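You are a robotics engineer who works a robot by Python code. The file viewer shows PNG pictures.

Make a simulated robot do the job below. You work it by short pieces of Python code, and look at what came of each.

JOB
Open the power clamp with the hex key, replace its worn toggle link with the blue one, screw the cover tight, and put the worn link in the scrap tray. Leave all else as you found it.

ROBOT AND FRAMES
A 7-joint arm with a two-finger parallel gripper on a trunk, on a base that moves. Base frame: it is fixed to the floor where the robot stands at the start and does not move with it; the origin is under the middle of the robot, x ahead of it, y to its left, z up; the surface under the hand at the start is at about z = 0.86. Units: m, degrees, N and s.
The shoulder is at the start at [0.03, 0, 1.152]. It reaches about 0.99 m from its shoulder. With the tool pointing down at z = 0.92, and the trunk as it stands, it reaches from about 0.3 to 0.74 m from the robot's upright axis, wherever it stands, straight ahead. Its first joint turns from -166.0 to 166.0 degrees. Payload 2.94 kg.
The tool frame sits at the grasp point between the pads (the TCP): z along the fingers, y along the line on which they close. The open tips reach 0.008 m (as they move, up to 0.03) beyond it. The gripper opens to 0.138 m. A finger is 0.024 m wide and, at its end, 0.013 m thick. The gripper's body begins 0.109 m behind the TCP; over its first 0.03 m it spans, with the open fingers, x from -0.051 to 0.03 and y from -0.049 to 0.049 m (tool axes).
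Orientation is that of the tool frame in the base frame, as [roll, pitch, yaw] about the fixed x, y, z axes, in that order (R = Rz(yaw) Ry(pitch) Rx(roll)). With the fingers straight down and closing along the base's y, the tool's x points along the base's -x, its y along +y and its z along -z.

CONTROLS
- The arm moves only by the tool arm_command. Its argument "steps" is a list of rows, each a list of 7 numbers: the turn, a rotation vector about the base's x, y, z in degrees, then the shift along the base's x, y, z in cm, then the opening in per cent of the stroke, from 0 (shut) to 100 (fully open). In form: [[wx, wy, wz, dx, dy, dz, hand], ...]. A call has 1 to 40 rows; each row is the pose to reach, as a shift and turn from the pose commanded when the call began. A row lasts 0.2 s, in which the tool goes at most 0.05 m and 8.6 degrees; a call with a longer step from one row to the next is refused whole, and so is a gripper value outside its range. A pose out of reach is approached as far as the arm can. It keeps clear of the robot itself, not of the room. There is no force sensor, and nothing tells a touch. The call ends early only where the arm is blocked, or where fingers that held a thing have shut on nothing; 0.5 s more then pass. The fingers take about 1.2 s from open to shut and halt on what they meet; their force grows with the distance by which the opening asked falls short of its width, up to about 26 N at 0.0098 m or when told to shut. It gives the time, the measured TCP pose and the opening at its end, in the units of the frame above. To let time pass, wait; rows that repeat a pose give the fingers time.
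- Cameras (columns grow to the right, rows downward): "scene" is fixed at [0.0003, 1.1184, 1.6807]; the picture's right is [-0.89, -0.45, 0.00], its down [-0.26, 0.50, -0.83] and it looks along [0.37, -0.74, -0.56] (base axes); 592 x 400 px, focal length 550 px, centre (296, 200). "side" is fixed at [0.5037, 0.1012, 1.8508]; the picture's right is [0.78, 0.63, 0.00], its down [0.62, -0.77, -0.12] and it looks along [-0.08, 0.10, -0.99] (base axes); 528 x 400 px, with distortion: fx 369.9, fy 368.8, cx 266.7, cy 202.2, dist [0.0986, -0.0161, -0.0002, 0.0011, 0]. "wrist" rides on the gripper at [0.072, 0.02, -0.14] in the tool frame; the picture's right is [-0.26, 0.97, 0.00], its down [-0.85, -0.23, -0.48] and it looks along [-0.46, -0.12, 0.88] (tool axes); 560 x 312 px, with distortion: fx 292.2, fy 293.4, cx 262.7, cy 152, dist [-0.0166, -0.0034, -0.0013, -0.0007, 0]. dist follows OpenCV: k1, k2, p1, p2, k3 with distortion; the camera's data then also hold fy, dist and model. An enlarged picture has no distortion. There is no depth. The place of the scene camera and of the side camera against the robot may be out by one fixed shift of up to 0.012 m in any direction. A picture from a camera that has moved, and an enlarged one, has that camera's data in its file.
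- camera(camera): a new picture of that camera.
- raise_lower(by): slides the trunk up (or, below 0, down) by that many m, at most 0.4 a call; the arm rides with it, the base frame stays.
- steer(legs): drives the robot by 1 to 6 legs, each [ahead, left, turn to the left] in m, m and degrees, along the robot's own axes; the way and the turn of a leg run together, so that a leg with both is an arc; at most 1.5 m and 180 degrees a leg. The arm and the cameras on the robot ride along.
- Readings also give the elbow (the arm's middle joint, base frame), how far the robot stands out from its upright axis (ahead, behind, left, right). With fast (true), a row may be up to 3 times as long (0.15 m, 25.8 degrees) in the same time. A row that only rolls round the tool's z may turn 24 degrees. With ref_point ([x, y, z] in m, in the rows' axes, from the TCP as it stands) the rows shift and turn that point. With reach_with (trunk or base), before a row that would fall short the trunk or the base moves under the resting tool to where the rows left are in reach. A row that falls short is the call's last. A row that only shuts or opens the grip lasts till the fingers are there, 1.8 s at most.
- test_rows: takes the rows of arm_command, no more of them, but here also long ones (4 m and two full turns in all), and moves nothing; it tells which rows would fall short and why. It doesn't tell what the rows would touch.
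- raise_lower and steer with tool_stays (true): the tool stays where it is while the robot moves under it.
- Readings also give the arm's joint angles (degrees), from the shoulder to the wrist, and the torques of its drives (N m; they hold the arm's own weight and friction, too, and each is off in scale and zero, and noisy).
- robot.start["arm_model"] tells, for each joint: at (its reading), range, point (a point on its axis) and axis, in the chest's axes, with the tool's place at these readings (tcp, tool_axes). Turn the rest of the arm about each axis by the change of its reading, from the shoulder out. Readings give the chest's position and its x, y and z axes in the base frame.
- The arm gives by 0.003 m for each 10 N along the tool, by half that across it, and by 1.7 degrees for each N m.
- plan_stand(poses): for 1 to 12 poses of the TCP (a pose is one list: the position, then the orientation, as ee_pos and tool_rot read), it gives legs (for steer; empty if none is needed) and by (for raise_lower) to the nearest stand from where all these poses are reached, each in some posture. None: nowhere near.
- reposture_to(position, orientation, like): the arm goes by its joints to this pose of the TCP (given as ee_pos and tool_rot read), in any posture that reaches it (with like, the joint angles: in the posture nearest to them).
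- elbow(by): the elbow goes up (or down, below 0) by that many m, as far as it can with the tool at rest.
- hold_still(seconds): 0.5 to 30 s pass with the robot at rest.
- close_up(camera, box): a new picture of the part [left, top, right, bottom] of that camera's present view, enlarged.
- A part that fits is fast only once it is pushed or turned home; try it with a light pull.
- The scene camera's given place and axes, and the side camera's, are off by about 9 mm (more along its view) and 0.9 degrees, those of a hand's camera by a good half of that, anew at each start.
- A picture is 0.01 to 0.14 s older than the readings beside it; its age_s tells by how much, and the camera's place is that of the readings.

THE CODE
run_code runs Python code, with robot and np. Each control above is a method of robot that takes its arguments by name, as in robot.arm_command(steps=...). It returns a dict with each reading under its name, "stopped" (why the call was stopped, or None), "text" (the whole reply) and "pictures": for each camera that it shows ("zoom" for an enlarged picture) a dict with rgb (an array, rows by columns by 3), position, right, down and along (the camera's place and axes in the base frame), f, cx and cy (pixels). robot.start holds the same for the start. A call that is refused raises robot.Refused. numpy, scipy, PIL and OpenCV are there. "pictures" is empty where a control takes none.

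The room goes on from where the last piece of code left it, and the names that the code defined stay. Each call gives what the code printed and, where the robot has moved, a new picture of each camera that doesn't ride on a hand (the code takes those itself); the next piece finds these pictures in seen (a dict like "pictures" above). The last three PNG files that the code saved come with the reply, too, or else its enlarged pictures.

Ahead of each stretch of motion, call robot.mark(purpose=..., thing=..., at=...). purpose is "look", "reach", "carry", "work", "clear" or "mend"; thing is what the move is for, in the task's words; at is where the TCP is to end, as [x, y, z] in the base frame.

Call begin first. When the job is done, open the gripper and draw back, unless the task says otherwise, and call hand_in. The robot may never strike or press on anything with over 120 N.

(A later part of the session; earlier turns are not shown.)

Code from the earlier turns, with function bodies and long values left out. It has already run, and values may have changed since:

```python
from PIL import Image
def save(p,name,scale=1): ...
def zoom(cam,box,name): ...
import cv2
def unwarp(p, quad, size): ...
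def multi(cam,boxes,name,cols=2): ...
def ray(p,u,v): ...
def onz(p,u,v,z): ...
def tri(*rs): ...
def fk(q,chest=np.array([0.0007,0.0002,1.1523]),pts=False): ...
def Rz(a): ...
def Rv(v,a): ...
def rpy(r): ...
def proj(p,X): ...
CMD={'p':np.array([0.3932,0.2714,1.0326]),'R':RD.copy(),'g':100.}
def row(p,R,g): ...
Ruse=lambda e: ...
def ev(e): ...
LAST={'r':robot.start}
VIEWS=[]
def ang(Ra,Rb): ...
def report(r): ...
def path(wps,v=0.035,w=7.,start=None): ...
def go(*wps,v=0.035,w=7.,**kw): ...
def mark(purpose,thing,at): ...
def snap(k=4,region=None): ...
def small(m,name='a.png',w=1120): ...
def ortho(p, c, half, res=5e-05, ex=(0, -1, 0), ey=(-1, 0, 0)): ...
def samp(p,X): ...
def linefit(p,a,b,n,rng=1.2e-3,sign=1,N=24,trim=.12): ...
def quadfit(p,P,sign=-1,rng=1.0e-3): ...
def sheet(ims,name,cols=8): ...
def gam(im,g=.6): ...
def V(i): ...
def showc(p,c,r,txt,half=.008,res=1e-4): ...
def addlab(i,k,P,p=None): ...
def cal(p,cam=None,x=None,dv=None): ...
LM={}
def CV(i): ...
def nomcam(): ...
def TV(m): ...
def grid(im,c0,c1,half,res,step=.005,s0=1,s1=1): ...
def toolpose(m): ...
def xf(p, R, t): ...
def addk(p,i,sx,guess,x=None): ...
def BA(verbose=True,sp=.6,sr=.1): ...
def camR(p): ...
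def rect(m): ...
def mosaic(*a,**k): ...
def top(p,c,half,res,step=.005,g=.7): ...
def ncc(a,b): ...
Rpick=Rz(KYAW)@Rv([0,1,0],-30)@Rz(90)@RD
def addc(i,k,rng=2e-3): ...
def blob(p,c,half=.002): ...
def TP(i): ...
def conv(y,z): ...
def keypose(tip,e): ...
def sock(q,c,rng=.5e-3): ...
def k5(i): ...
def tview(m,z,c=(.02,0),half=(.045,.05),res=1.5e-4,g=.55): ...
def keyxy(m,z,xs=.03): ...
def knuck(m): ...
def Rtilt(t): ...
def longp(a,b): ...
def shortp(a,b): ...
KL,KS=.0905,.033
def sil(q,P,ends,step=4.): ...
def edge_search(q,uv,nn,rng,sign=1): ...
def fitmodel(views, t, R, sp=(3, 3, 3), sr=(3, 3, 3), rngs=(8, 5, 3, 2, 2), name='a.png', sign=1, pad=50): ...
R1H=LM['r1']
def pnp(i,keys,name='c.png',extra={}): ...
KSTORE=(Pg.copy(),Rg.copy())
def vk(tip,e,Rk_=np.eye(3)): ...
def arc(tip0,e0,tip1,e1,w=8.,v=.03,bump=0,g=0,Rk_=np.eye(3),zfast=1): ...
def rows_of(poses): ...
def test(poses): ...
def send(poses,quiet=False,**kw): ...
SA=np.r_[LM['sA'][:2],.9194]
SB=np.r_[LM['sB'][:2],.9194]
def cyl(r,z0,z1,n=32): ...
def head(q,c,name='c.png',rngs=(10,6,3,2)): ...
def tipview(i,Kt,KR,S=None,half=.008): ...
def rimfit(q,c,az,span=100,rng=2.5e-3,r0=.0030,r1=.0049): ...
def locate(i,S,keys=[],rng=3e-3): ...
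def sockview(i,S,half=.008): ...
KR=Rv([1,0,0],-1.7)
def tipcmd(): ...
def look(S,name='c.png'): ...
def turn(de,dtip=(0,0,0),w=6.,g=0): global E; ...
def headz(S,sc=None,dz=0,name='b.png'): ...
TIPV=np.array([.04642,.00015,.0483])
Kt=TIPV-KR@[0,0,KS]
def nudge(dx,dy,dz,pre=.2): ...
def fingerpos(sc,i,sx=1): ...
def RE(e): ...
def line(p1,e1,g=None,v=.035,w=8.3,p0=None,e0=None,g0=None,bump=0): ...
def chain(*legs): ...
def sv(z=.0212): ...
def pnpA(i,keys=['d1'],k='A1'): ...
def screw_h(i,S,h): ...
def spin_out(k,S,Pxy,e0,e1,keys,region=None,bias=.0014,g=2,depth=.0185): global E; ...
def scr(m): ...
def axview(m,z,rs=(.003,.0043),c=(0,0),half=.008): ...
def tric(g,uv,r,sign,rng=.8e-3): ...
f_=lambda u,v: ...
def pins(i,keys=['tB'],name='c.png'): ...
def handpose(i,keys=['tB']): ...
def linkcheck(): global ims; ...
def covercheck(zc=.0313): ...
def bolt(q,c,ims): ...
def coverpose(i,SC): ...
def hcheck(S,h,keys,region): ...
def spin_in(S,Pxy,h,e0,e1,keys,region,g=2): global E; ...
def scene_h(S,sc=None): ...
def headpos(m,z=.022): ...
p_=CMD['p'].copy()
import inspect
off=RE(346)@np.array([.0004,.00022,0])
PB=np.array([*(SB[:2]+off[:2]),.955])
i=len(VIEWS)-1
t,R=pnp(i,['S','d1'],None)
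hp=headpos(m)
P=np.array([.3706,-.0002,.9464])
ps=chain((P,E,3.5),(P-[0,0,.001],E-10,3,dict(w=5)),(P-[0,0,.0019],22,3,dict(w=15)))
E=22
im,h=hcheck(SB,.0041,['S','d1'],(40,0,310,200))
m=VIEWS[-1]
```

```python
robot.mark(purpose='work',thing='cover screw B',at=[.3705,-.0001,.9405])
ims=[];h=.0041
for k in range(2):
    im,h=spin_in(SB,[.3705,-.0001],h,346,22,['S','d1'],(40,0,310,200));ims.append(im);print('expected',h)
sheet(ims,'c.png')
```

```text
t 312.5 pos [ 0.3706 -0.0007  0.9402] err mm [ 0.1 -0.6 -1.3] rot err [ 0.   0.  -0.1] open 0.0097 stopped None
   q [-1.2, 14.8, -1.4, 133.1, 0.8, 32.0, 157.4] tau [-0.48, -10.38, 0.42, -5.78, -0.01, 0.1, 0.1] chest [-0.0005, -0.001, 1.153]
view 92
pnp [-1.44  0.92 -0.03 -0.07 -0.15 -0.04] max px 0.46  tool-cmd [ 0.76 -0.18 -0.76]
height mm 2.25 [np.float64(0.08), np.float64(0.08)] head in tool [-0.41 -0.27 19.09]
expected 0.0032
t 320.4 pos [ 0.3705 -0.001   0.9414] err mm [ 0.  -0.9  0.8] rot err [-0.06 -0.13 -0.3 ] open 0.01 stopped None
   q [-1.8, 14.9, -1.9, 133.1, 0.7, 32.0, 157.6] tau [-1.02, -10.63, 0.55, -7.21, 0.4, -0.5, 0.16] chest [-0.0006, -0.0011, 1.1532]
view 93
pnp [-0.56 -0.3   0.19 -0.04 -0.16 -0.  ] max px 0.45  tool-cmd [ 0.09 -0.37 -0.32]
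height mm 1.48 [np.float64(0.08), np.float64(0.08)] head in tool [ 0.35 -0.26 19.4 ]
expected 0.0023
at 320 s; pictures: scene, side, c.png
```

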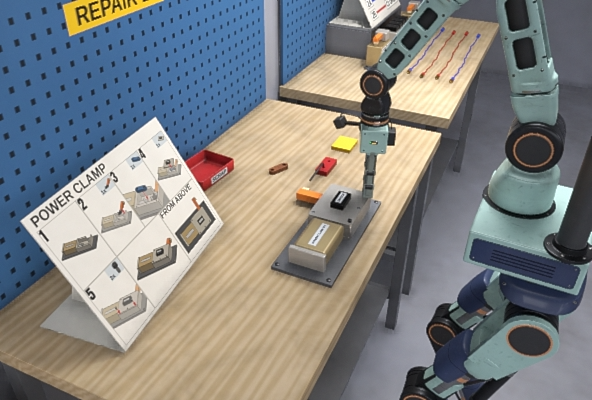

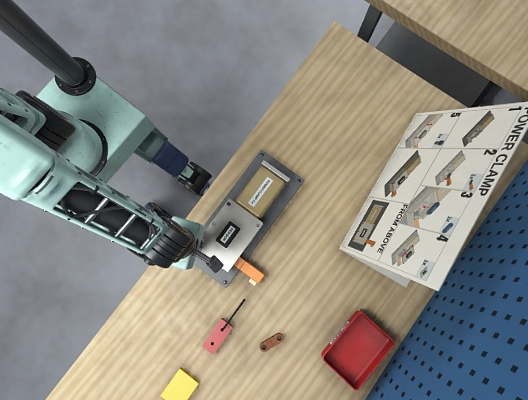

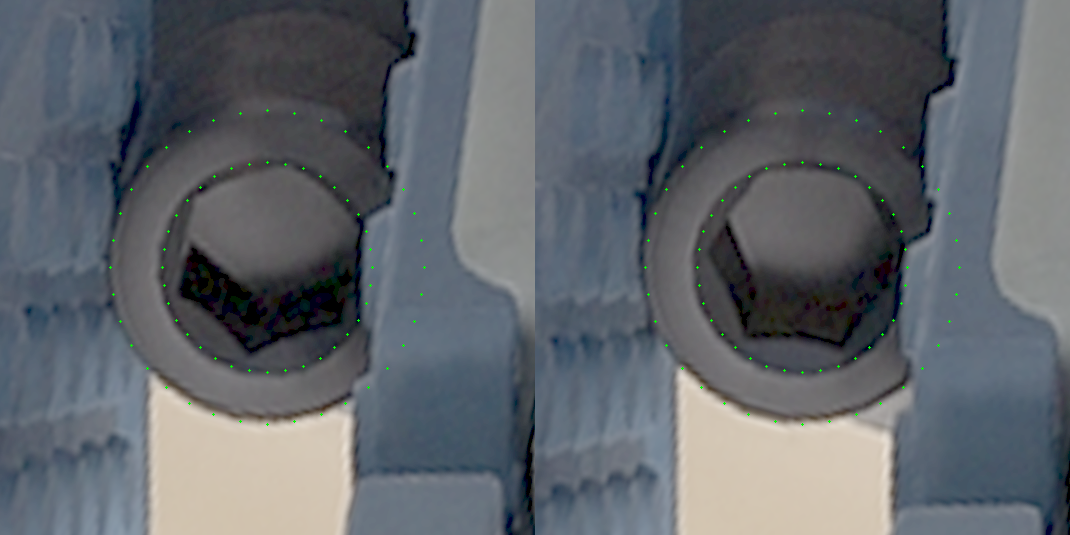

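```python
ims=[]
for k in range(2):
    im,h=spin_in(SB,[.3706,.0001],h,346,22,['S','d1'],(40,0,310,200));ims.append(im);print('expected',h)
sheet(ims,'c.png')
print(KSTORE, TIPV, KR, Kt)
```

```text
t 328.4 pos [ 0.3697 -0.001   0.9409] err mm [-0.9 -1.1  0.5] rot err [-0.15 -0.17 -0.6 ] open 0.0101 stopped None
   q [-3.3, 14.7, -3.6, 133.3, 1.5, 31.8, 157.1] tau [-2.06, -10.32, 0.74, -5.27, 0.3, 0.23, 0.15] chest [-0.0003, -0.0012, 1.1528]
view 94
pnp [-0.17  0.79 -0.04 -0.08 -0.19 -0.03] max px 0.54  tool-cmd [ 0.03 -0.53 -0.16]
height mm 0.61 [np.float64(0.08), np.float64(0.08)] head in tool [ 0.23 -0.27 20.23]
expected 0.0013999999999999998
t 336.4 pos [0.3691 0.0004 0.9407] err mm [-1.5  0.3  0.3] rot err [-0.09 -0.04 -0.2 ] open 0.0093 stopped None
   q [-4.7, 14.8, -5.1, 133.3, 2.4, 32.0, 156.0] tau [-0.74, -9.57, 0.68, -5.91, 0.17, 0.33, 0.19] chest [0.0001, 0.0005, 1.1518]
view 95
pnp [-0.19  0.83 -0.06 -0.05 -0.18 -0.03] max px 0.47  tool-cmd [ 0.18 -0.52 -0.19]
height mm -0.29 [np.float64(0.1), np.float64(0.1)] head in tool [ 0.11 -0.28 21.09]
expected 0.0004999999999999997
(array([ 0.5466, -0.0806,  0.9046]), array([[ 0.04  , -0.9992,  0.0036],
       [-0.9951, -0.0401, -0.0906],
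       [ 0.0906,  0.    , -0.9959]])) [0.0464 0.0001 0.0483] [[ 1.      0.      0.    ]
 [ 0.      0.9996  0.0297]
 [ 0.     -0.0297  0.9996]] [ 0.0464 -0.0008  0.0153]
at 336 s; pictures: scene, side, c.png
```

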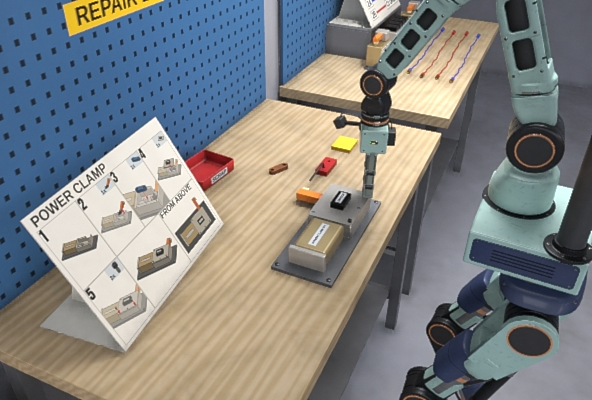

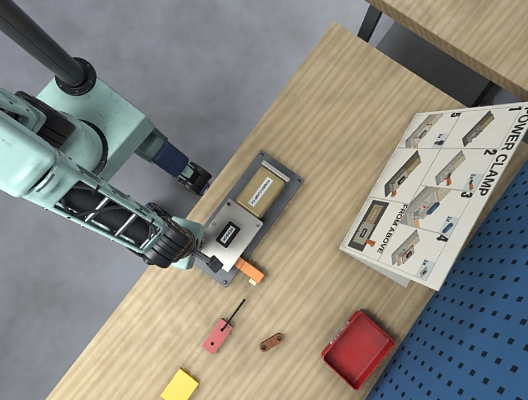

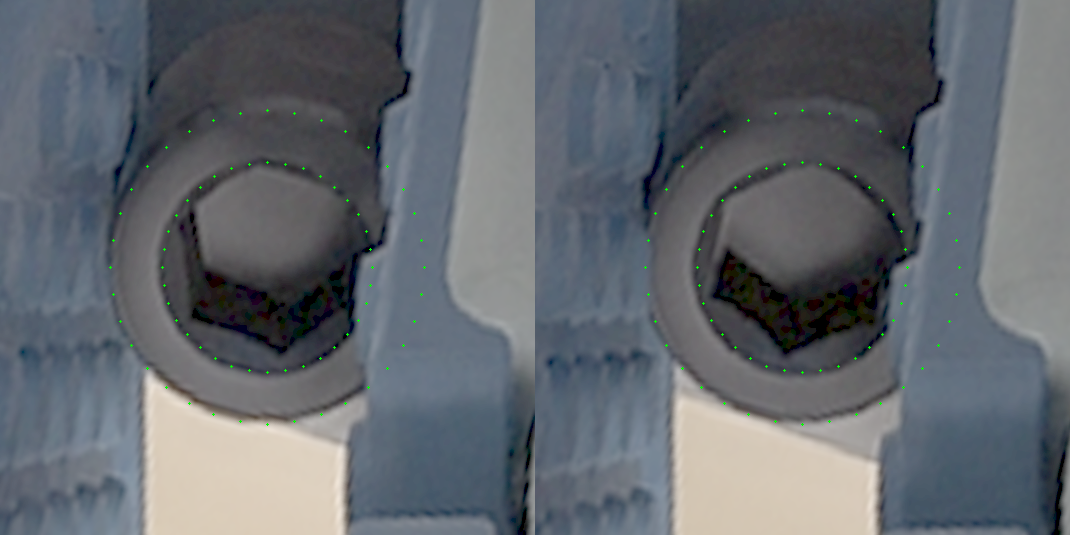

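```python
Pg,Rg=KSTORE
robot.mark(purpose='clear',thing='cover screw B',at=[.3706,.0001,.975])
p0=CMD['p'].copy()
go((None,None,12),quiet=True)
robot.mark(purpose='reach',thing='hex key',at=[float(x) for x in Pg])
Ph=Pg-Rg[:,2]*.022
ps=chain((p0+[0,0,.012],22,13),(p0+[0.004,-.002,.038],32,15,dict(w=10)),([.50,-.062,.98],220,17,dict(w=21)),([Ph[0]-.004,Ph[1]+.002,.955],264,17,dict(w=15)))
from scipy.spatial.transform import Rotation as Rot, Slerp
def slerp(Ra,Rb,s): return Rot.from_rotvec(Rot.from_matrix(Rb@Ra.T).as_rotvec()*s).as_matrix()@Ra
pa,Ra,_=ps[-1]
for s in (.5,.85,1): ps.append((pa+(Ph-pa)*s,slerp(Ra,Rg,s),17))
print(test(ps))
send(ps,fast=True);E=272.3
m=snap(4,(100,0,400,220))
Image.fromarray(gam(m['rgb'],.7)).save('a.png')
sheet([scene_h(SA),scene_h(SB)],'b.png')
```

```text
every row is in reach
True
t 341.0 pos [ 0.5463 -0.0786  0.9274] err mm [-0.18 -0.04  0.85] rot err [ 0.19  0.31 -0.33] open 0.0238 stopped None
   q [31.3, 42.3, 35.0, 97.3, -36.4, 51.7, -71.7] tau [-0.95, -18.28, 3.69, -6.29, -0.19, 0.04, 0.19] chest [0.0002, 0.0007, 1.1519]
view 96
top, bottom edge rise mm [0.45 0.35]
top, bottom edge rise mm [0.6 0.4]
at 341 s; pictures: scene, side, a.png, b.png
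```

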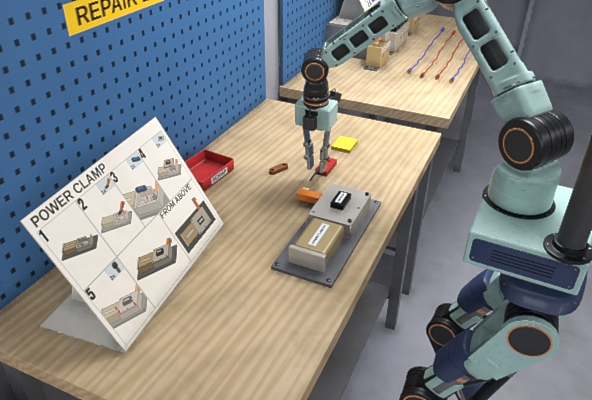

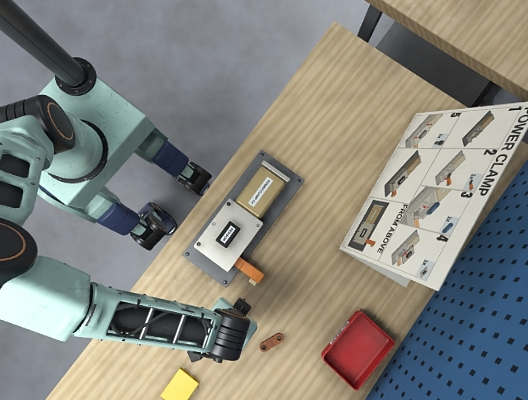

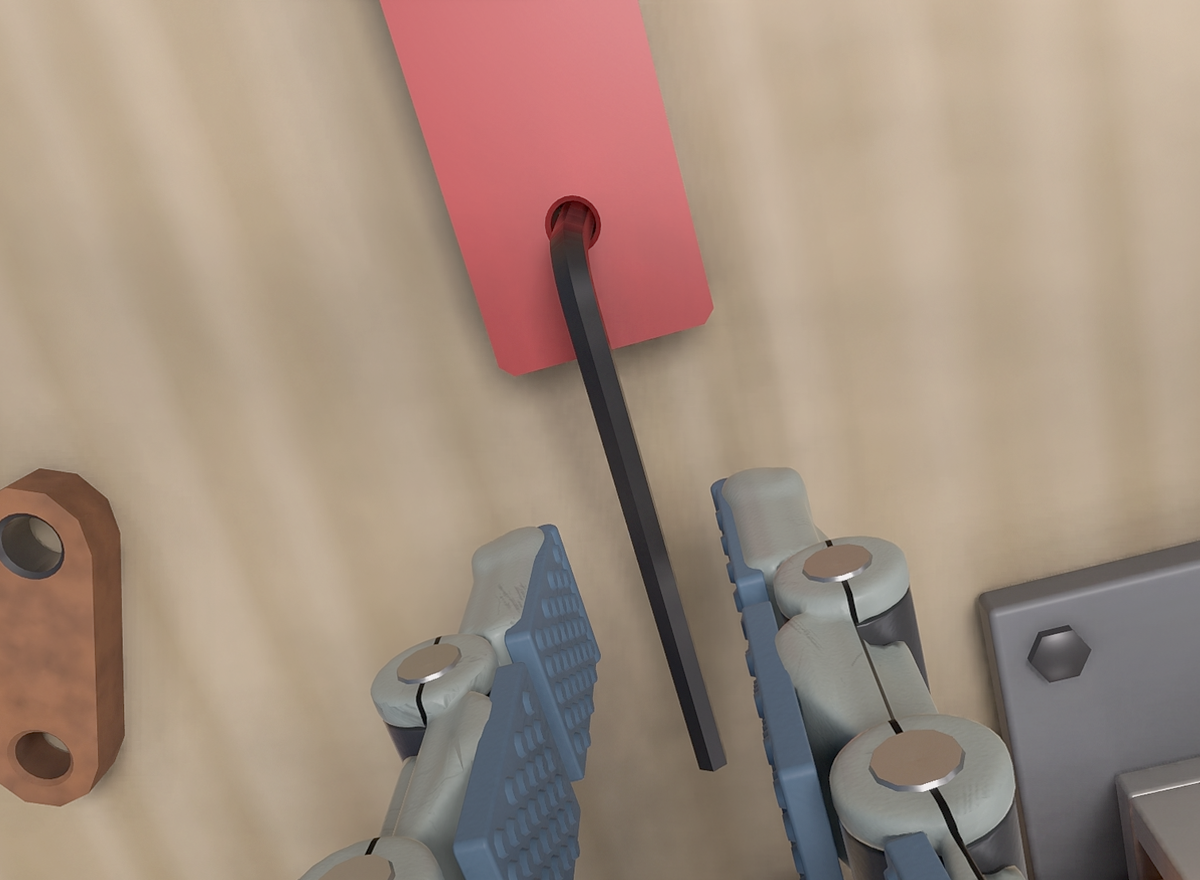

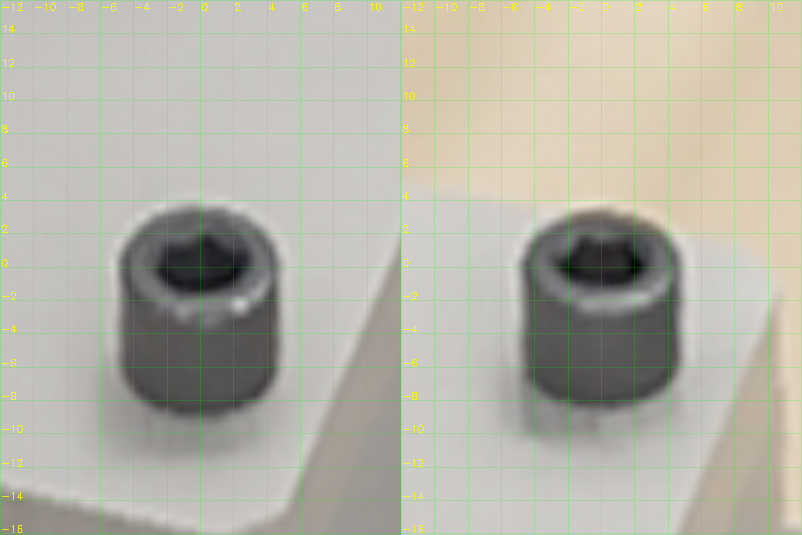

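```python
q=TV(96)
for uv in [(712,764),(590,340),(573,224)]:
    print(np.round(onz(q,uv,.038)*1e3,1))
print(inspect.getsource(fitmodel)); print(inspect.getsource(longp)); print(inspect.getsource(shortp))
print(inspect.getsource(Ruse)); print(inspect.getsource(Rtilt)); print(Rpick)
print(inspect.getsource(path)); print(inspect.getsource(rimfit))
```

```text
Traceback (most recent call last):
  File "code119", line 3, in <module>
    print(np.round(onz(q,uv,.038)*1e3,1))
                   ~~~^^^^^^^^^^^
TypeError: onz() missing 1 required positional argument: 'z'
at 341 s; pictures: none, as the robot has not moved
```

```python
for uv in [(712,764),(590,340),(570,255)]:
    print(np.round(onz(q,*uv,.038)*1e3,1))
print(Rpick)
```

```text
[-46.1  -1.3  38. ]
[33.9 -0.3 38. ]
[46.5  0.5 38. ]
[[ 0.0401 -0.8653  0.4996]
 [-0.9992 -0.0348  0.0201]
 [-0.     -0.5    -0.866 ]]
at 341 s; pictures: none, as the robot has not moved
```

```python
go((Pg,Rg,11,.012),quiet=True)
go((None,None,0))
m=snap(4,(100,0,400,220));i=len(VIEWS)-1
Image.fromarray(gam(m['rgb'],.7)).save('a.png')
```

```text
t 342.6 pos [ 0.5454 -0.0801  0.9052] err mm [-1.16  0.45  0.56] rot err [ 0.19  0.31 -0.33] open 0.0046 stopped None
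   q [30.5, 44.3, 33.5, 97.6, -37.8, 49.4, -70.8] tau [-0.76, -17.96, 3.9, -6.41, -0.16, 0.1, 0.15] chest [0.0, 0.0007, 1.1519]
view 97
at 343 s; pictures: scene, side, a.png
```

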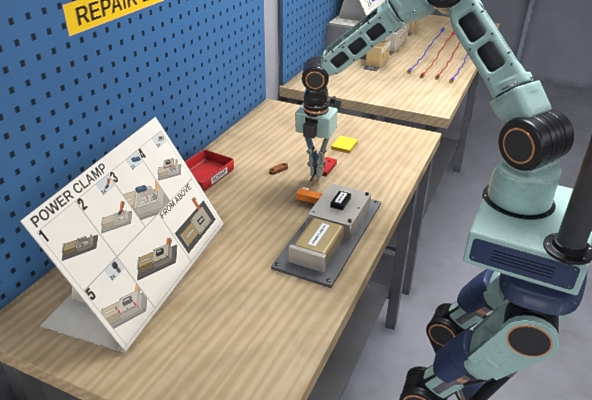

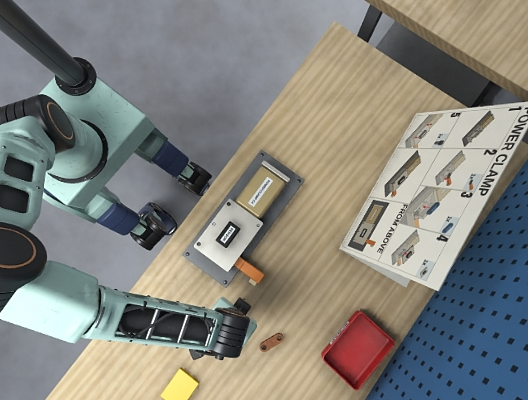

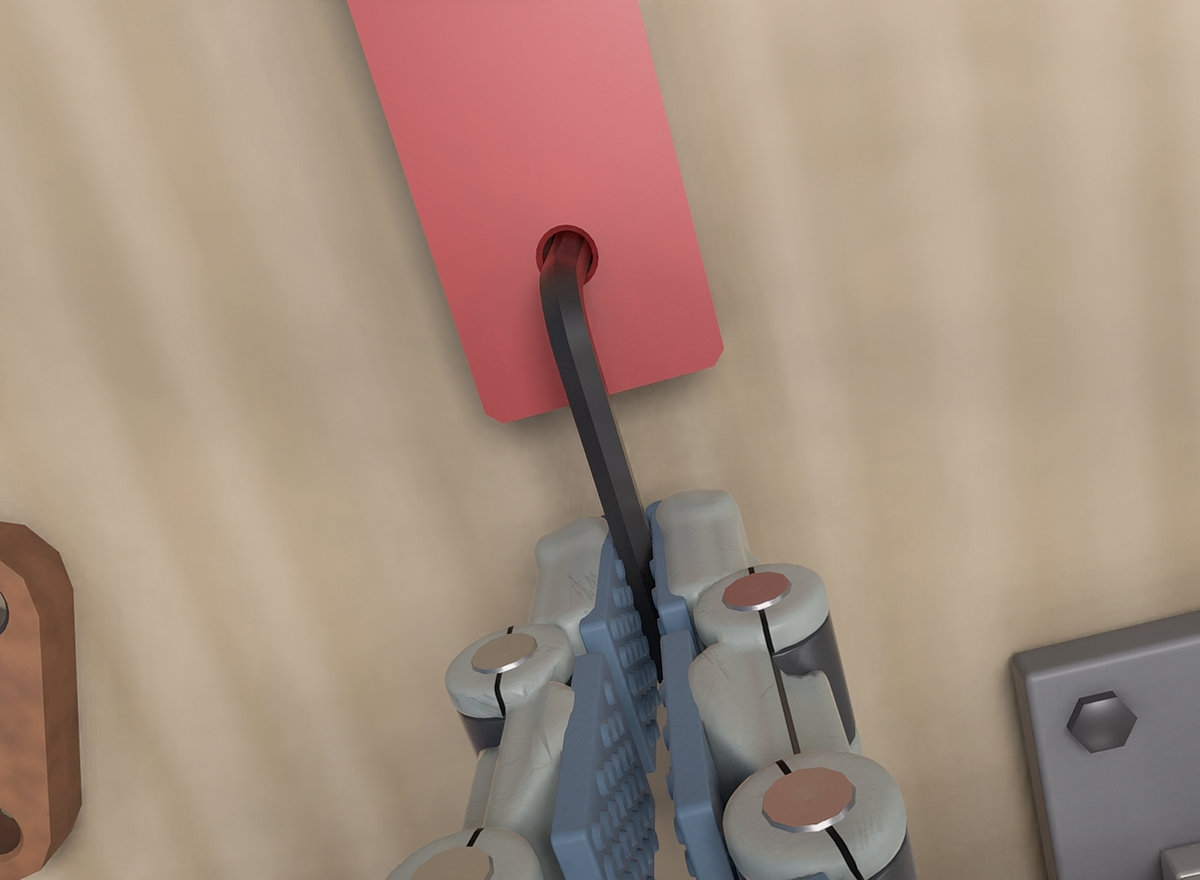

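```python
for j in range(78,96):
    p,R=VIEWS[j]['cmd'];print(j,np.round(p,4),round(np.degrees(np.arctan2(R[1,0],R[0,0]))%360,1))
```

```text
78 [0.3659 0.1239 0.9535] 21.0
79 [0.366  0.1238 0.9415] 41.0
80 [0.366  0.1238 0.9413] 41.0
81 [0.366  0.1238 0.9404] 41.0
82 [0.366  0.1238 0.9404] 41.0
83 [ 0.5491 -0.1715  0.9125] 272.3
84 [ 0.5486 -0.1719  0.9033] 272.3
85 [ 0.5486 -0.1719  0.9103] 272.3
86 [ 0.5486 -0.1719  0.9103] 272.3
87 [ 0.5491 -0.1717  0.9143] 272.3
88 [ 0.5491 -0.1717  0.9143] 272.3
89 [ 0.3708 -0.0001  0.955 ] 346.0
90 [ 0.3712 -0.0005  0.947 ] 346.0
91 [ 0.3706 -0.0002  0.9445] 22.0
92 [ 0.3705 -0.0001  0.9415] 22.0
93 [ 0.3705 -0.0001  0.9406] 22.0
94 [0.3706 0.0001 0.9404] 22.0
95 [0.3706 0.0001 0.9404] 22.0
at 343 s; pictures: none, as the robot has not moved
```

```python
def hexang(q,S,az):
    c=rimfit(q,S,az-15,rng=3e-3)
    best=[]
    for a in np.arange(0,60,.5):
        for dz in (0,.0003,.0006,.0009):
            sc=0
            for k in range(6):
                n=np.radians(a+30+60*k);N=np.array([np.cos(n),np.sin(n),0]);T=np.array([-N[1],N[0],0])
                s=np.linspace(-.0012,.0012,13)[:,None];P=c-[0,0,dz]+N*.00258+T*s
                sc+=np.mean(np.log(samp(q,P+N*.00012).mean(-1)+4)-np.log(samp(q,P-N*.00012).mean(-1)+4))
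            best.append((sc,a,dz))
    best.sort(reverse=True);return c,best[:3]
ims=[]
for j,S,az in ((82,SA,41),(95,SB,22)):
    q=CV(j);c,b=hexang(q,S+[0,0,.0004],az);print(j,np.round(c,4),np.round(b,4))
    res=2.5e-5;im=gam(ortho(q,c-[0,0,b[0][2]],.006,res,(1,0,0),(0,-1,0)),.42).copy();n=im.shape[0]//2
    for k in range(6):
        a=np.radians(b[0][1]+60*k);cv2.circle(im,(int(n+.00298/res*np.cos(a)),int(n-.00298/res*np.sin(a))),2,(0,255,0),-1)
    ims.append(im)
    u,v=proj(cal(robot.start['pictures']['scene'],'scene'),S+[0,0,.01]);sc=mosaic('scene',6,(int(u-49),int(v-33),int(u+49),int(v+33)))
    im=gam(ortho(cal(sc),S+[0,0,.0001],.006,res,(1,0,0),(0,-1,0)),.6).copy()
    for k in range(6):
        a=np.radians(b[0][1]+60*k);cv2.circle(im,(int(n+.00298/res*np.cos(a)),int(n-.00298/res*np.sin(a))),2,(0,255,0),-1)
    ims.append(im)
Image.fromarray(np.hstack(ims)).save('a.png')
```

```text
82 [0.366  0.1239 0.9198] [[ 2.298  38.5     0.0009]
 [ 2.2941 39.      0.0009]
 [ 2.292  38.      0.0009]]
95 [ 0.3711 -0.0003  0.9198] [[ 1.1818 12.5     0.0009]
 [ 1.1708 13.      0.0009]
 [ 1.1597 12.      0.0009]]
at 343 s; pictures: a.png
```

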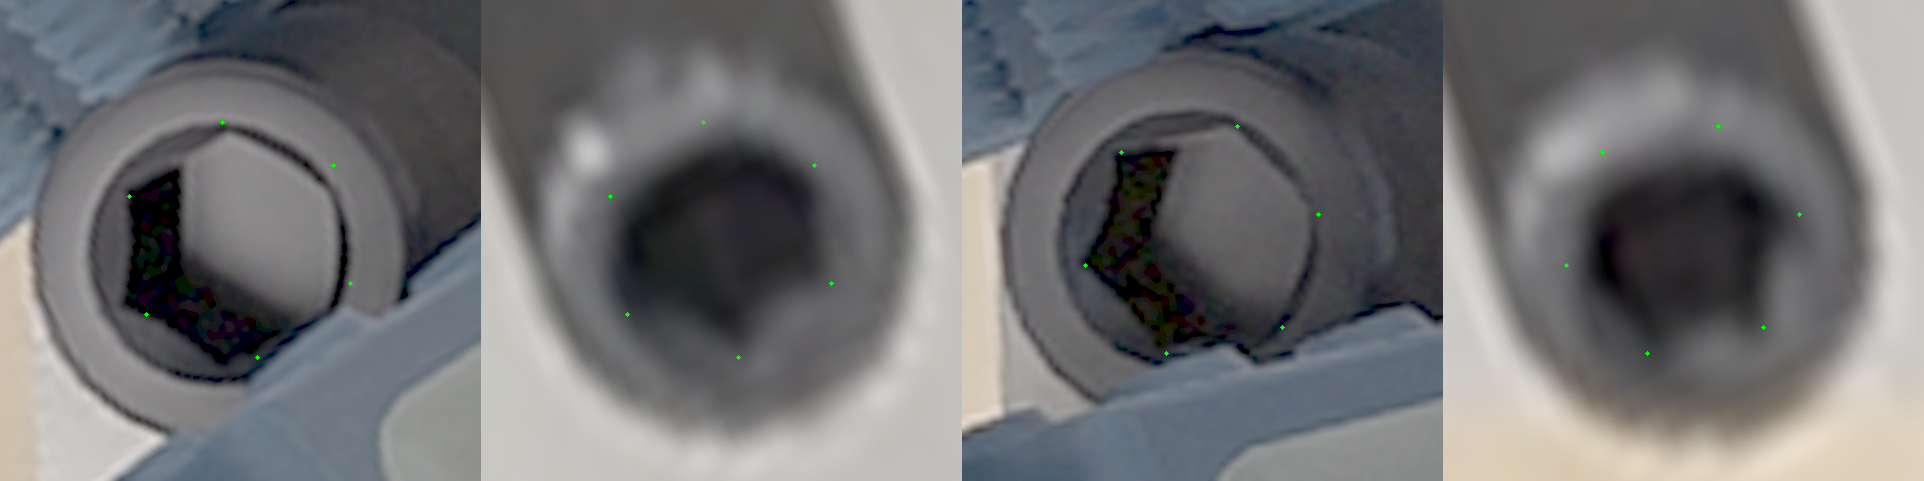

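```python
SBn=SB+[0,0,.0005];SAn=SA+[0,0,.0004]
KR=Rv([1,0,0],-1.0)
Kt=TIPV-KR@[0,0,KS]
hov=SBn+[0,0,.003]
robot.mark(purpose='carry',thing='hex key',at=[float(x) for x in vk(hov,313,KR)[0]])
ps=path([(*vk([*R1H[:2],.868],272.3,KR),0,.004),(*vk([*R1H[:2],.885],272.3,KR),0,.009),(*vk([R1H[0]-.008,R1H[1]+.006,.925],274,KR),0,.02)])
ps+=arc([R1H[0]-.008,R1H[1]+.006,.925],274,hov+[.006,-.005,.016],311,w=7,v=.032,bump=.018,Rk_=KR)
ps+=arc(hov+[.006,-.005,.016],311,hov+[0,0,.005],313,v=.008,Rk_=KR)+arc(hov+[0,0,.005],313,hov,313,v=.003,Rk_=KR)
print(len(ps),test(ps))
send(ps);E=313
d=look(SBn)
```

```text
every row is in reach
20 True
t 347.1 pos [0.3372 0.0341 0.9724] err mm [-1.46  0.77  1.2 ] rot err [-0.   0.  -0.4] open 0.0046 stopped None
   q [56.8, 14.4, 67.3, 137.8, -21.1, 37.7, -106.2] tau [-0.53, -5.15, 2.19, -5.81, 0.09, -0.09, 0.11] chest [0.0, 0.0007, 1.152]
view 98
pnp [-0.28  1.36  0.29  0.02  0.    0.01] max px 0.02  tool-cmd [-0.04  0.23 -0.04]
fit: change [-0.    0.01  0.12 -0.   -0.   -0.  ] median px 0.39
tip-socket [-0.2   0.38  2.65]  tip-cmd [-0.2   0.38 -0.35]
at 347 s; pictures: scene, side, c.png
```

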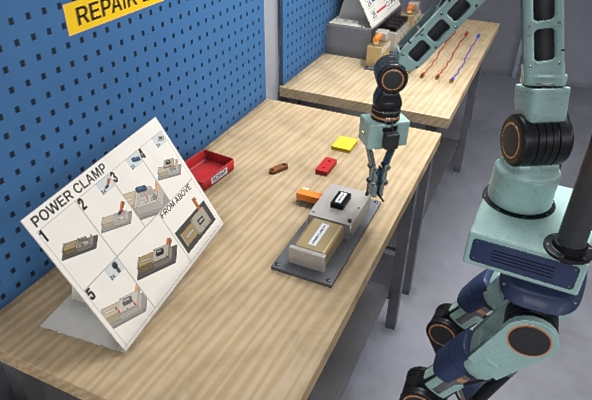

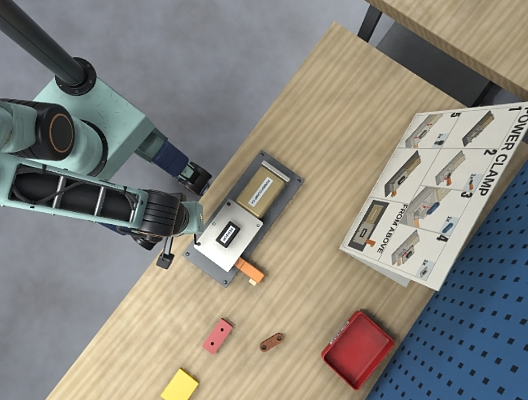

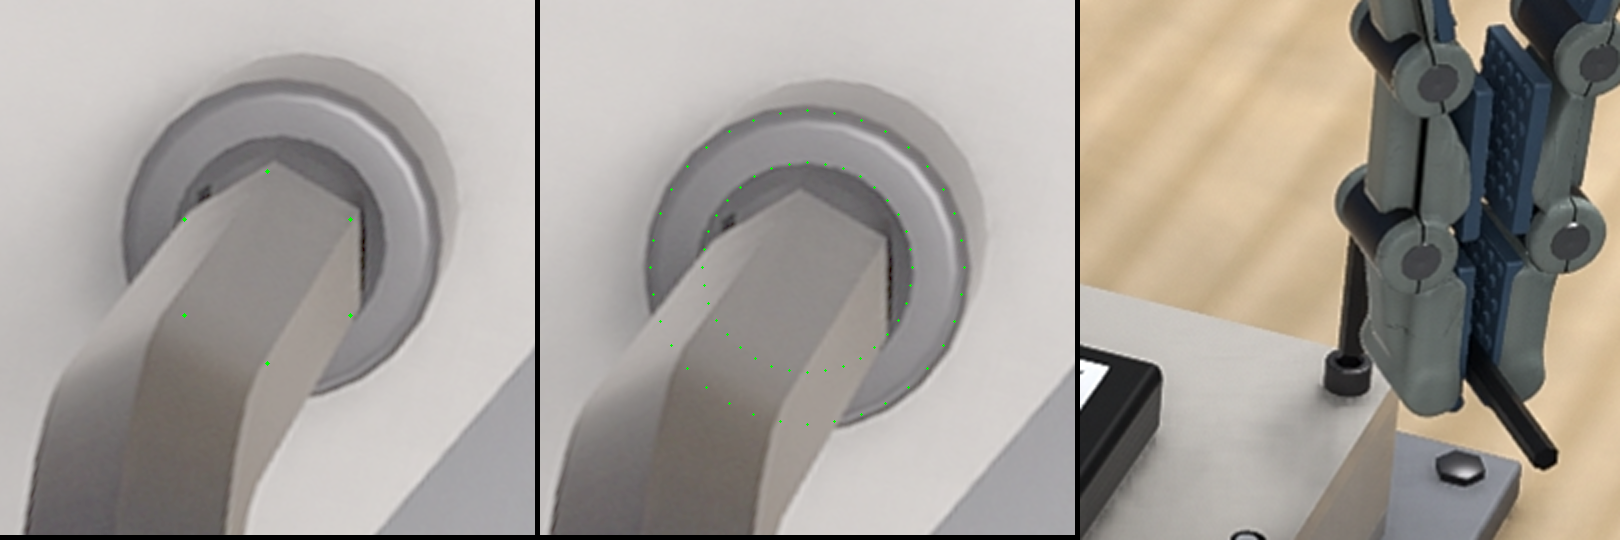

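```python
TIPV=TIPV+np.array([.0003,.00021,0]);Kt=TIPV-KR@[0,0,KS]
robot.mark(purpose='work',thing='hex key in cover screw B',at=[float(x) for x in CMD['p']-[0,0,.0063]])
nudge(.12,0,-6.2)
d=look(SBn)
```

```text
t 348.5 pos [0.3377 0.0339 0.9652] err mm [-1.08  0.57  0.2 ] rot err [ 0.22  0.2  -0.2 ] open 0.0046 stopped None
   q [55.1, 15.6, 65.5, 138.0, -22.9, 36.8, -104.8] tau [-0.3, -5.21, 0.82, -5.93, -0.62, 0.03, 0.23] chest [-0.0001, 0.001, 1.152]
view 99
pnp [ 0.22  1.24  0.26  0.01 -0.01  0.01] max px 0.01  tool-cmd [-0.15 -0.15  0.17]
fit: change [ 0.   -0.    0.26  0.   -0.   -0.  ] median px 0.22
tip-socket [-0.17 -0.39 -3.47]  tip-cmd [-0.34 -0.03 -0.26]
at 349 s; pictures: scene, side, c.png
```

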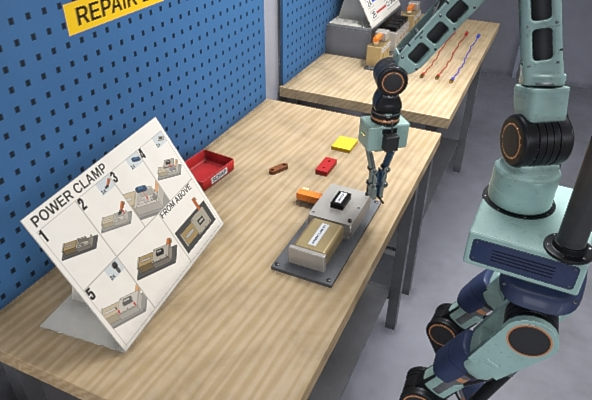

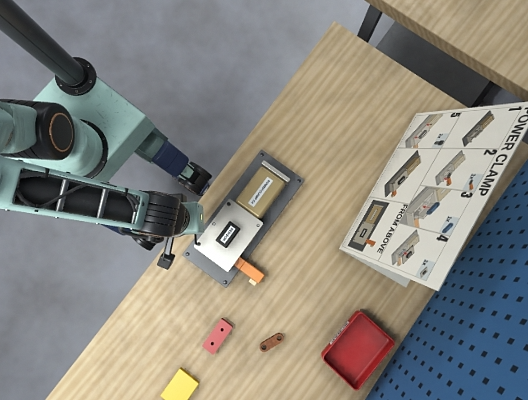

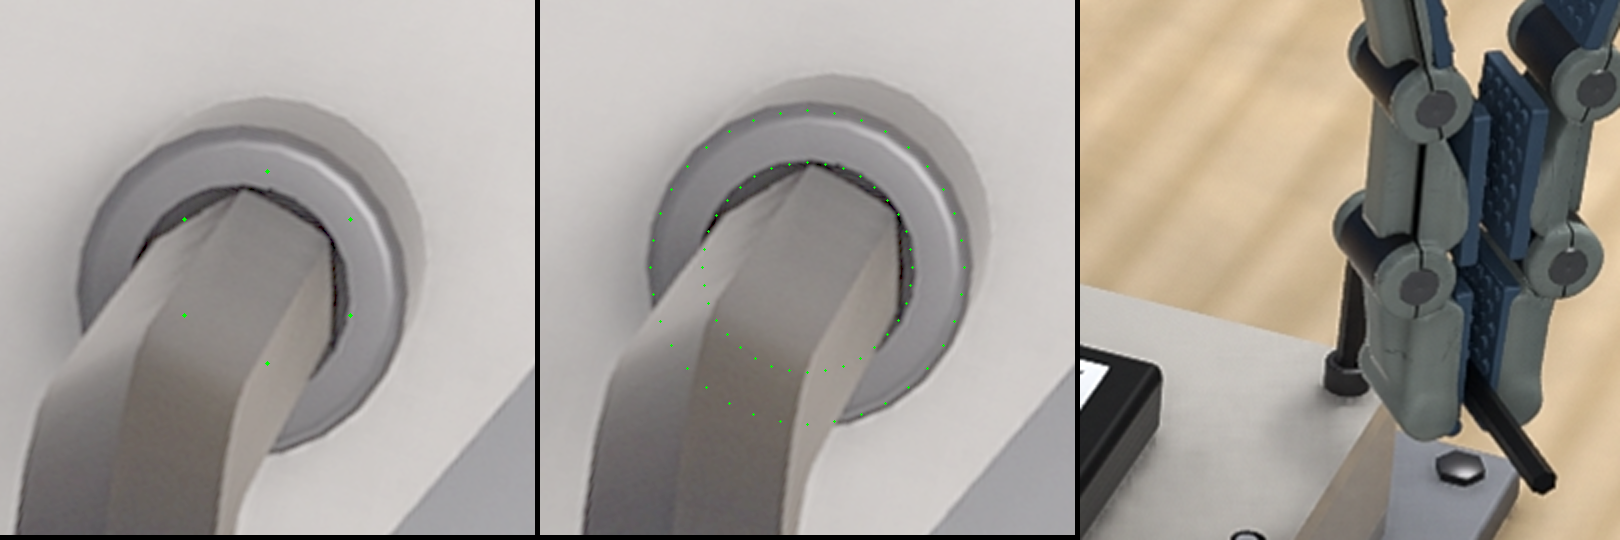

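```python
robot.mark(purpose='work',thing='cover screw B, tighten with hex key',at=[float(x) for x in vk(tipcmd(),122,KR)[0]])
def status(S,h):
    d=look(S+[0,0,h]);scene_h(S,VIEWS[-1]['scene']);return d
turn(-125,(.0002,.0003,-.0004),w=7)
d=status(SB,.00018)
```

```text
t 352.5 pos [0.4181 0.0079 0.9649] err mm [0.71 1.13 0.3 ] rot err [-0.11  0.09 -0.2 ] open 0.0046 stopped None
   q [21.6, 18.8, 26.4, 123.6, -14.5, 40.4, 6.9] tau [-0.58, -10.71, 0.62, -6.34, -0.35, 0.39, 0.1] chest [0.0, 0.0008, 1.152]
view 100
pnp [ 0.39 -0.96  0.17 -0.01 -0.    0.01] max px 0.01  tool-cmd [-0.26  0.12 -0.7 ]
fit: change [ 0.   -0.   -0.35 -0.    0.   -0.  ] median px 0.2
tip-socket [-0.    0.13 -3.6 ]  tip-cmd [-0.37  0.19 -0.32]
top, bottom edge rise mm [-1.25  0.15]
at 352 s; pictures: scene, side, c.png
```

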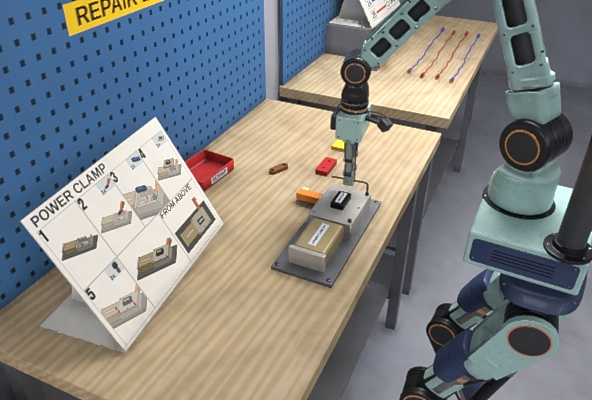

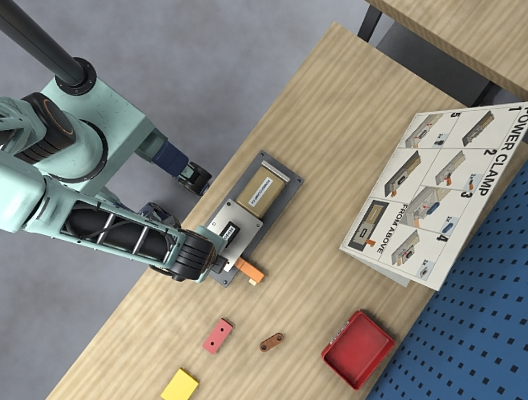

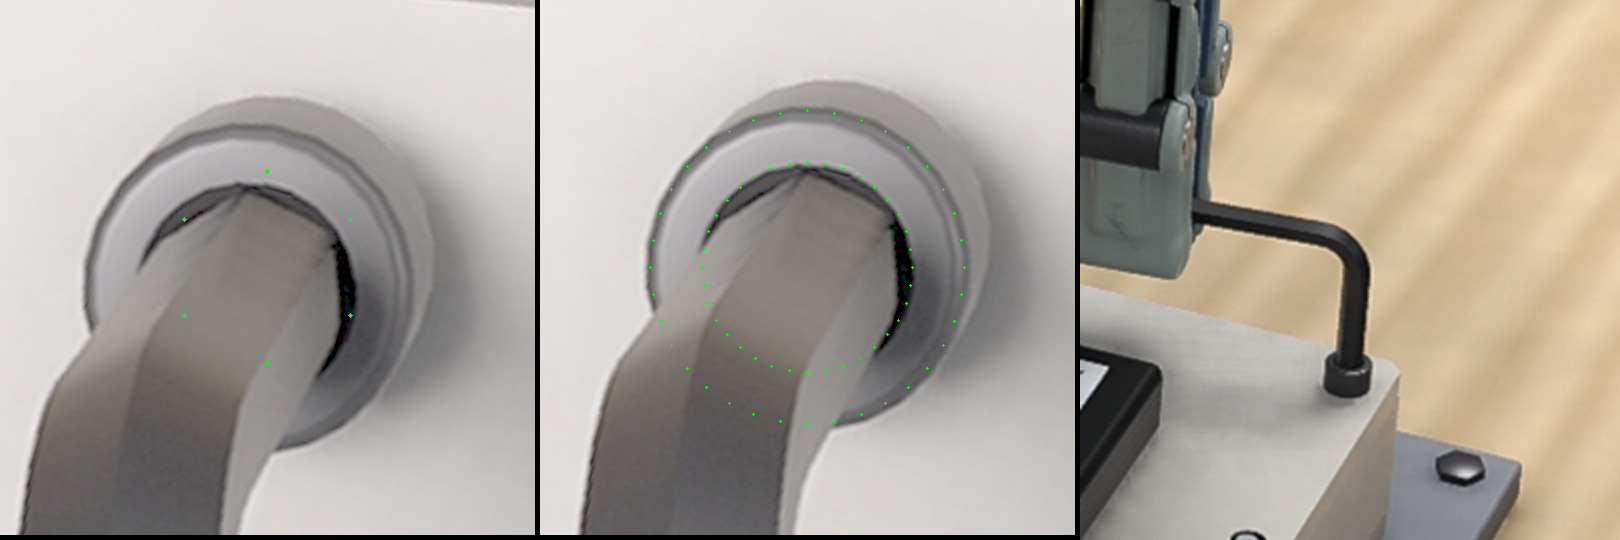

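```python
turn(-60,(0,0,-.00017),w=6)
d=status(SB,.0)
```

```text
t 354.9 pos [ 0.4002 -0.0369  0.9644] err mm [-0.14 -0.17 -0.03] rot err [-0.06  0.08 -0.1 ] open 0.0046 stopped None
   q [18.2, 16.1, 14.5, 125.8, -7.4, 39.5, 53.6] tau [-1.18, -11.13, 0.62, -5.15, 0.01, 0.46, 0.11] chest [0.0002, 0.0007, 1.152]
view 101
pnp [-0.54 -0.57  0.12 -0.01  0.01  0.01] max px 0.01  tool-cmd [-0.41  0.64  1.36]
fit: change [ 0.   -0.    1.01  0.    0.   -0.  ] median px 0.2
tip-socket [-0.11  0.24 -2.97]  tip-cmd [-0.48  0.3   0.3 ]
top, bottom edge rise mm [-2.2  0. ]
at 355 s; pictures: scene, side, c.png
```

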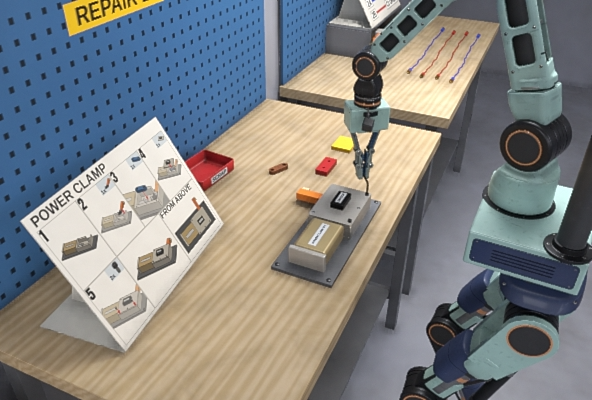

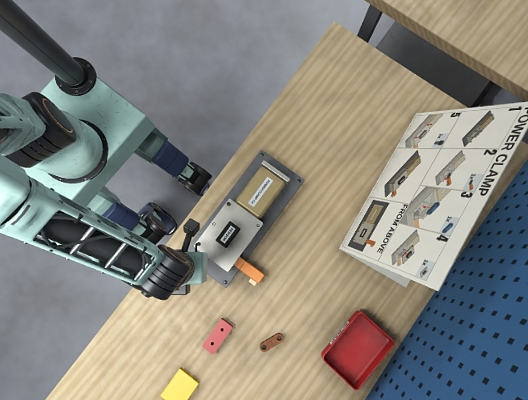

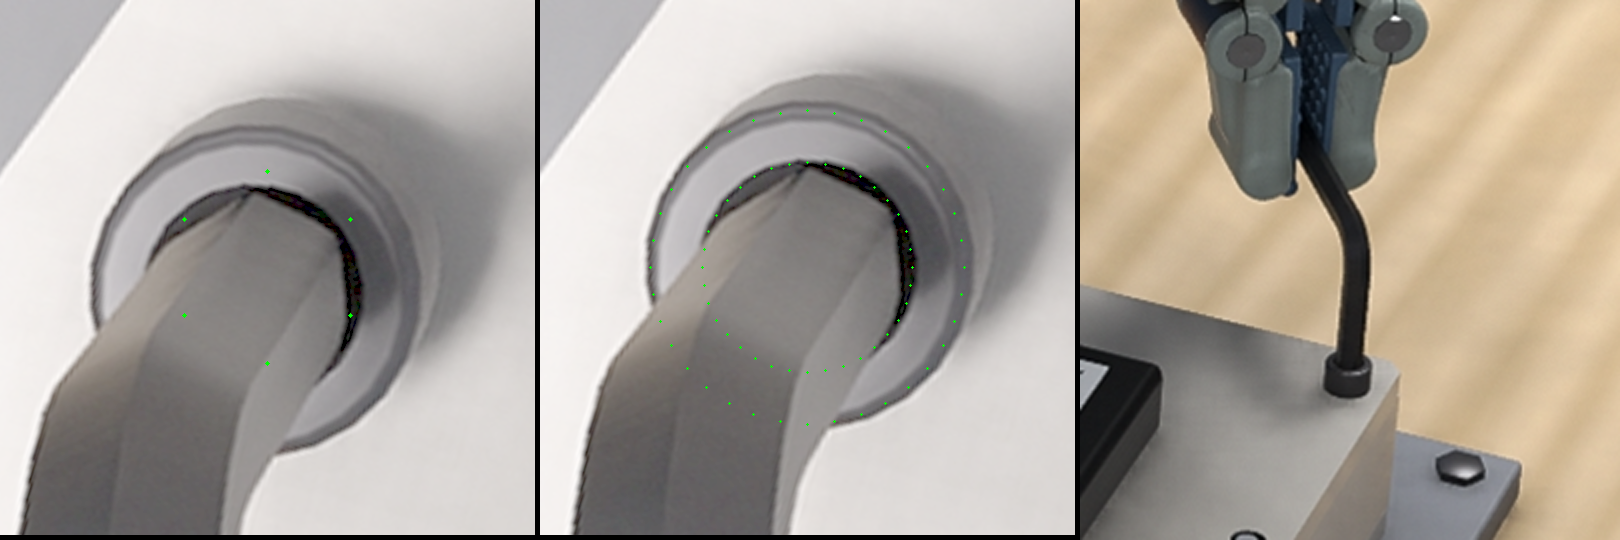

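```python
turn(-16,(.0001,-.0001,-.0002),w=4)
d=status(SB,.0)
print([k for k in LAST['r']])
```

```text
t 356.2 pos [ 0.3873 -0.0426  0.9646] err mm [-1.95  0.84  0.37] rot err [ 0.04 -0.09 -0.2 ] open 0.0046 stopped None
   q [16.8, 14.7, 11.2, 127.7, -5.2, 38.7, 66.1] tau [-1.18, -9.61, -0.18, -4.85, -0.37, 0.42, 0.09] chest [-0.0001, 0.0008, 1.1521]
view 102
pnp [-1.63 -0.37  0.15 -0.    0.02  0.02] max px 0.02  tool-cmd [-0.85  0.06 -0.55]
fit: change [-0.    0.02  0.02 -0.   -0.   -0.  ] median px 0.4
tip-socket [-0.35 -0.17 -4.12]  tip-cmd [-0.82 -0.01 -0.65]
top, bottom edge rise mm [2.75 0.  ]
['stopped', 'text', 'clock', 'ee_pos', 'tool_rot', 'opening', 'joint angles', 'joint torques', 'elbow', "joints allow a turn about the tool's z of", 'trunk travel left (down, up)', 'robot x, y, heading', 'stands out', 'chest position', 'chest axes', 'pictures']
at 356 s; pictures: scene, side, c.png
```

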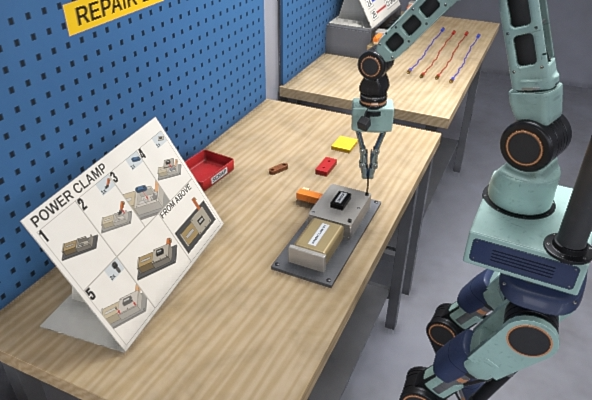

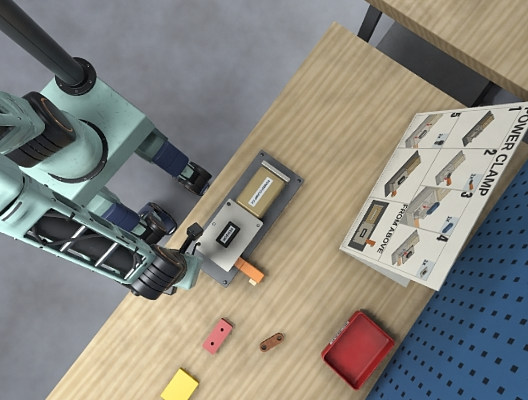

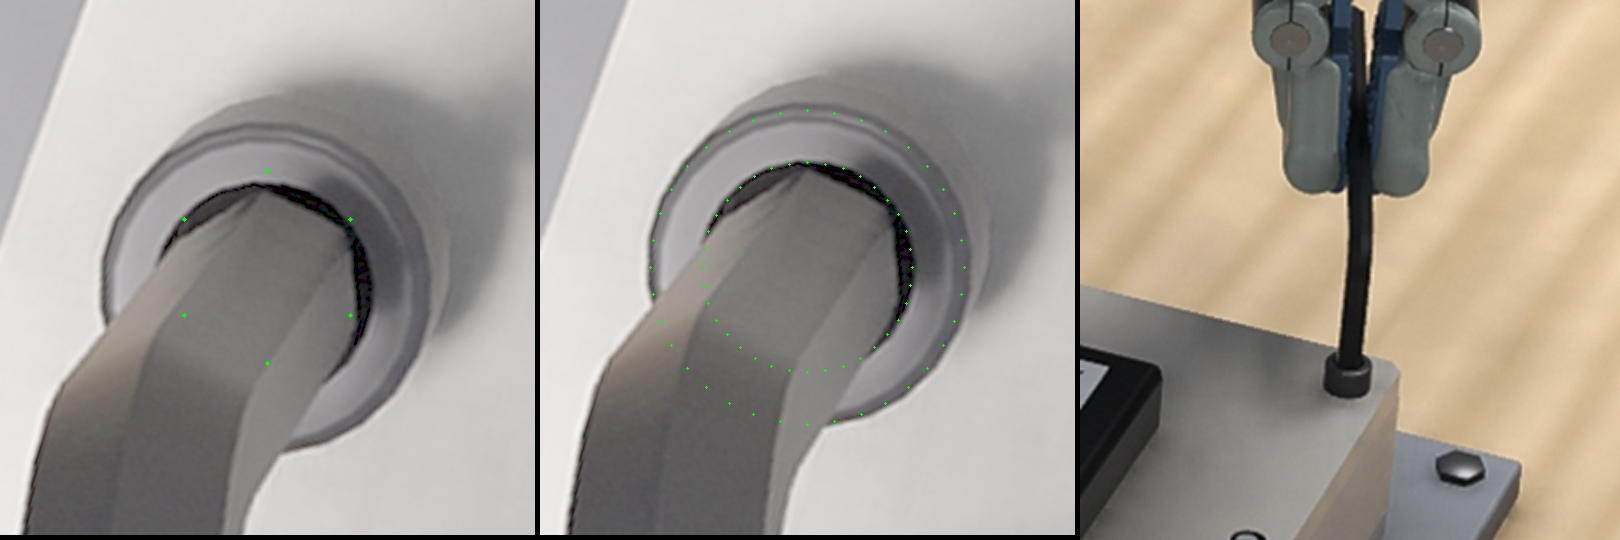

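```python
def keyfit(name='a.png'):
    m=snap(5,(190,30,300,170));q=TV(m)
    kt,kr=fitmodel([(q,[(longp(-.033,-.009),(0,0)),(shortp(.009,.022),(0,0))],1)],Kt,KR,sp=(1,1,.05),sr=(2,.05,5),rngs=(12,8,5,3,2),name=name)
    return kt,kr
_=keyfit(None)
turn(-10,(.0003,0,0),w=3.4)
d=status(SB,.0)
_=keyfit()
```

```text
view 103
fit: change [ 0.1   0.18 -0.   -0.93  0.    0.01] median px 0.19
t 357.0 pos [ 0.3805 -0.0456  0.9655] err mm [-1.28  0.31  1.27] rot err [0.01 0.41 0.2 ] open 0.0046 stopped None
   q [15.7, 14.1, 9.2, 128.5, -4.0, 38.9, 74.2] tau [-1.1, -10.25, 0.25, -6.54, -0.07, 0.09, 0.23] chest [0.0, 0.0007, 1.152]
view 104
pnp [-1.12  0.52  0.    0.01  0.01  0.01] max px 0.02  tool-cmd [-0.23  0.32  0.43]
fit: change [-0.   -0.01  1.26 -0.    0.    0.  ] median px 0.4
tip-socket [-0.26 -0.13 -4.18]  tip-cmd [-1.03  0.04 -0.71]
top, bottom edge rise mm [-1.8  0. ]
view 105
fit: change [ 0.11  0.06 -0.   -0.9   0.   -0.13] median px 0.01
at 357 s; pictures: scene, side, c.png, a.png
```

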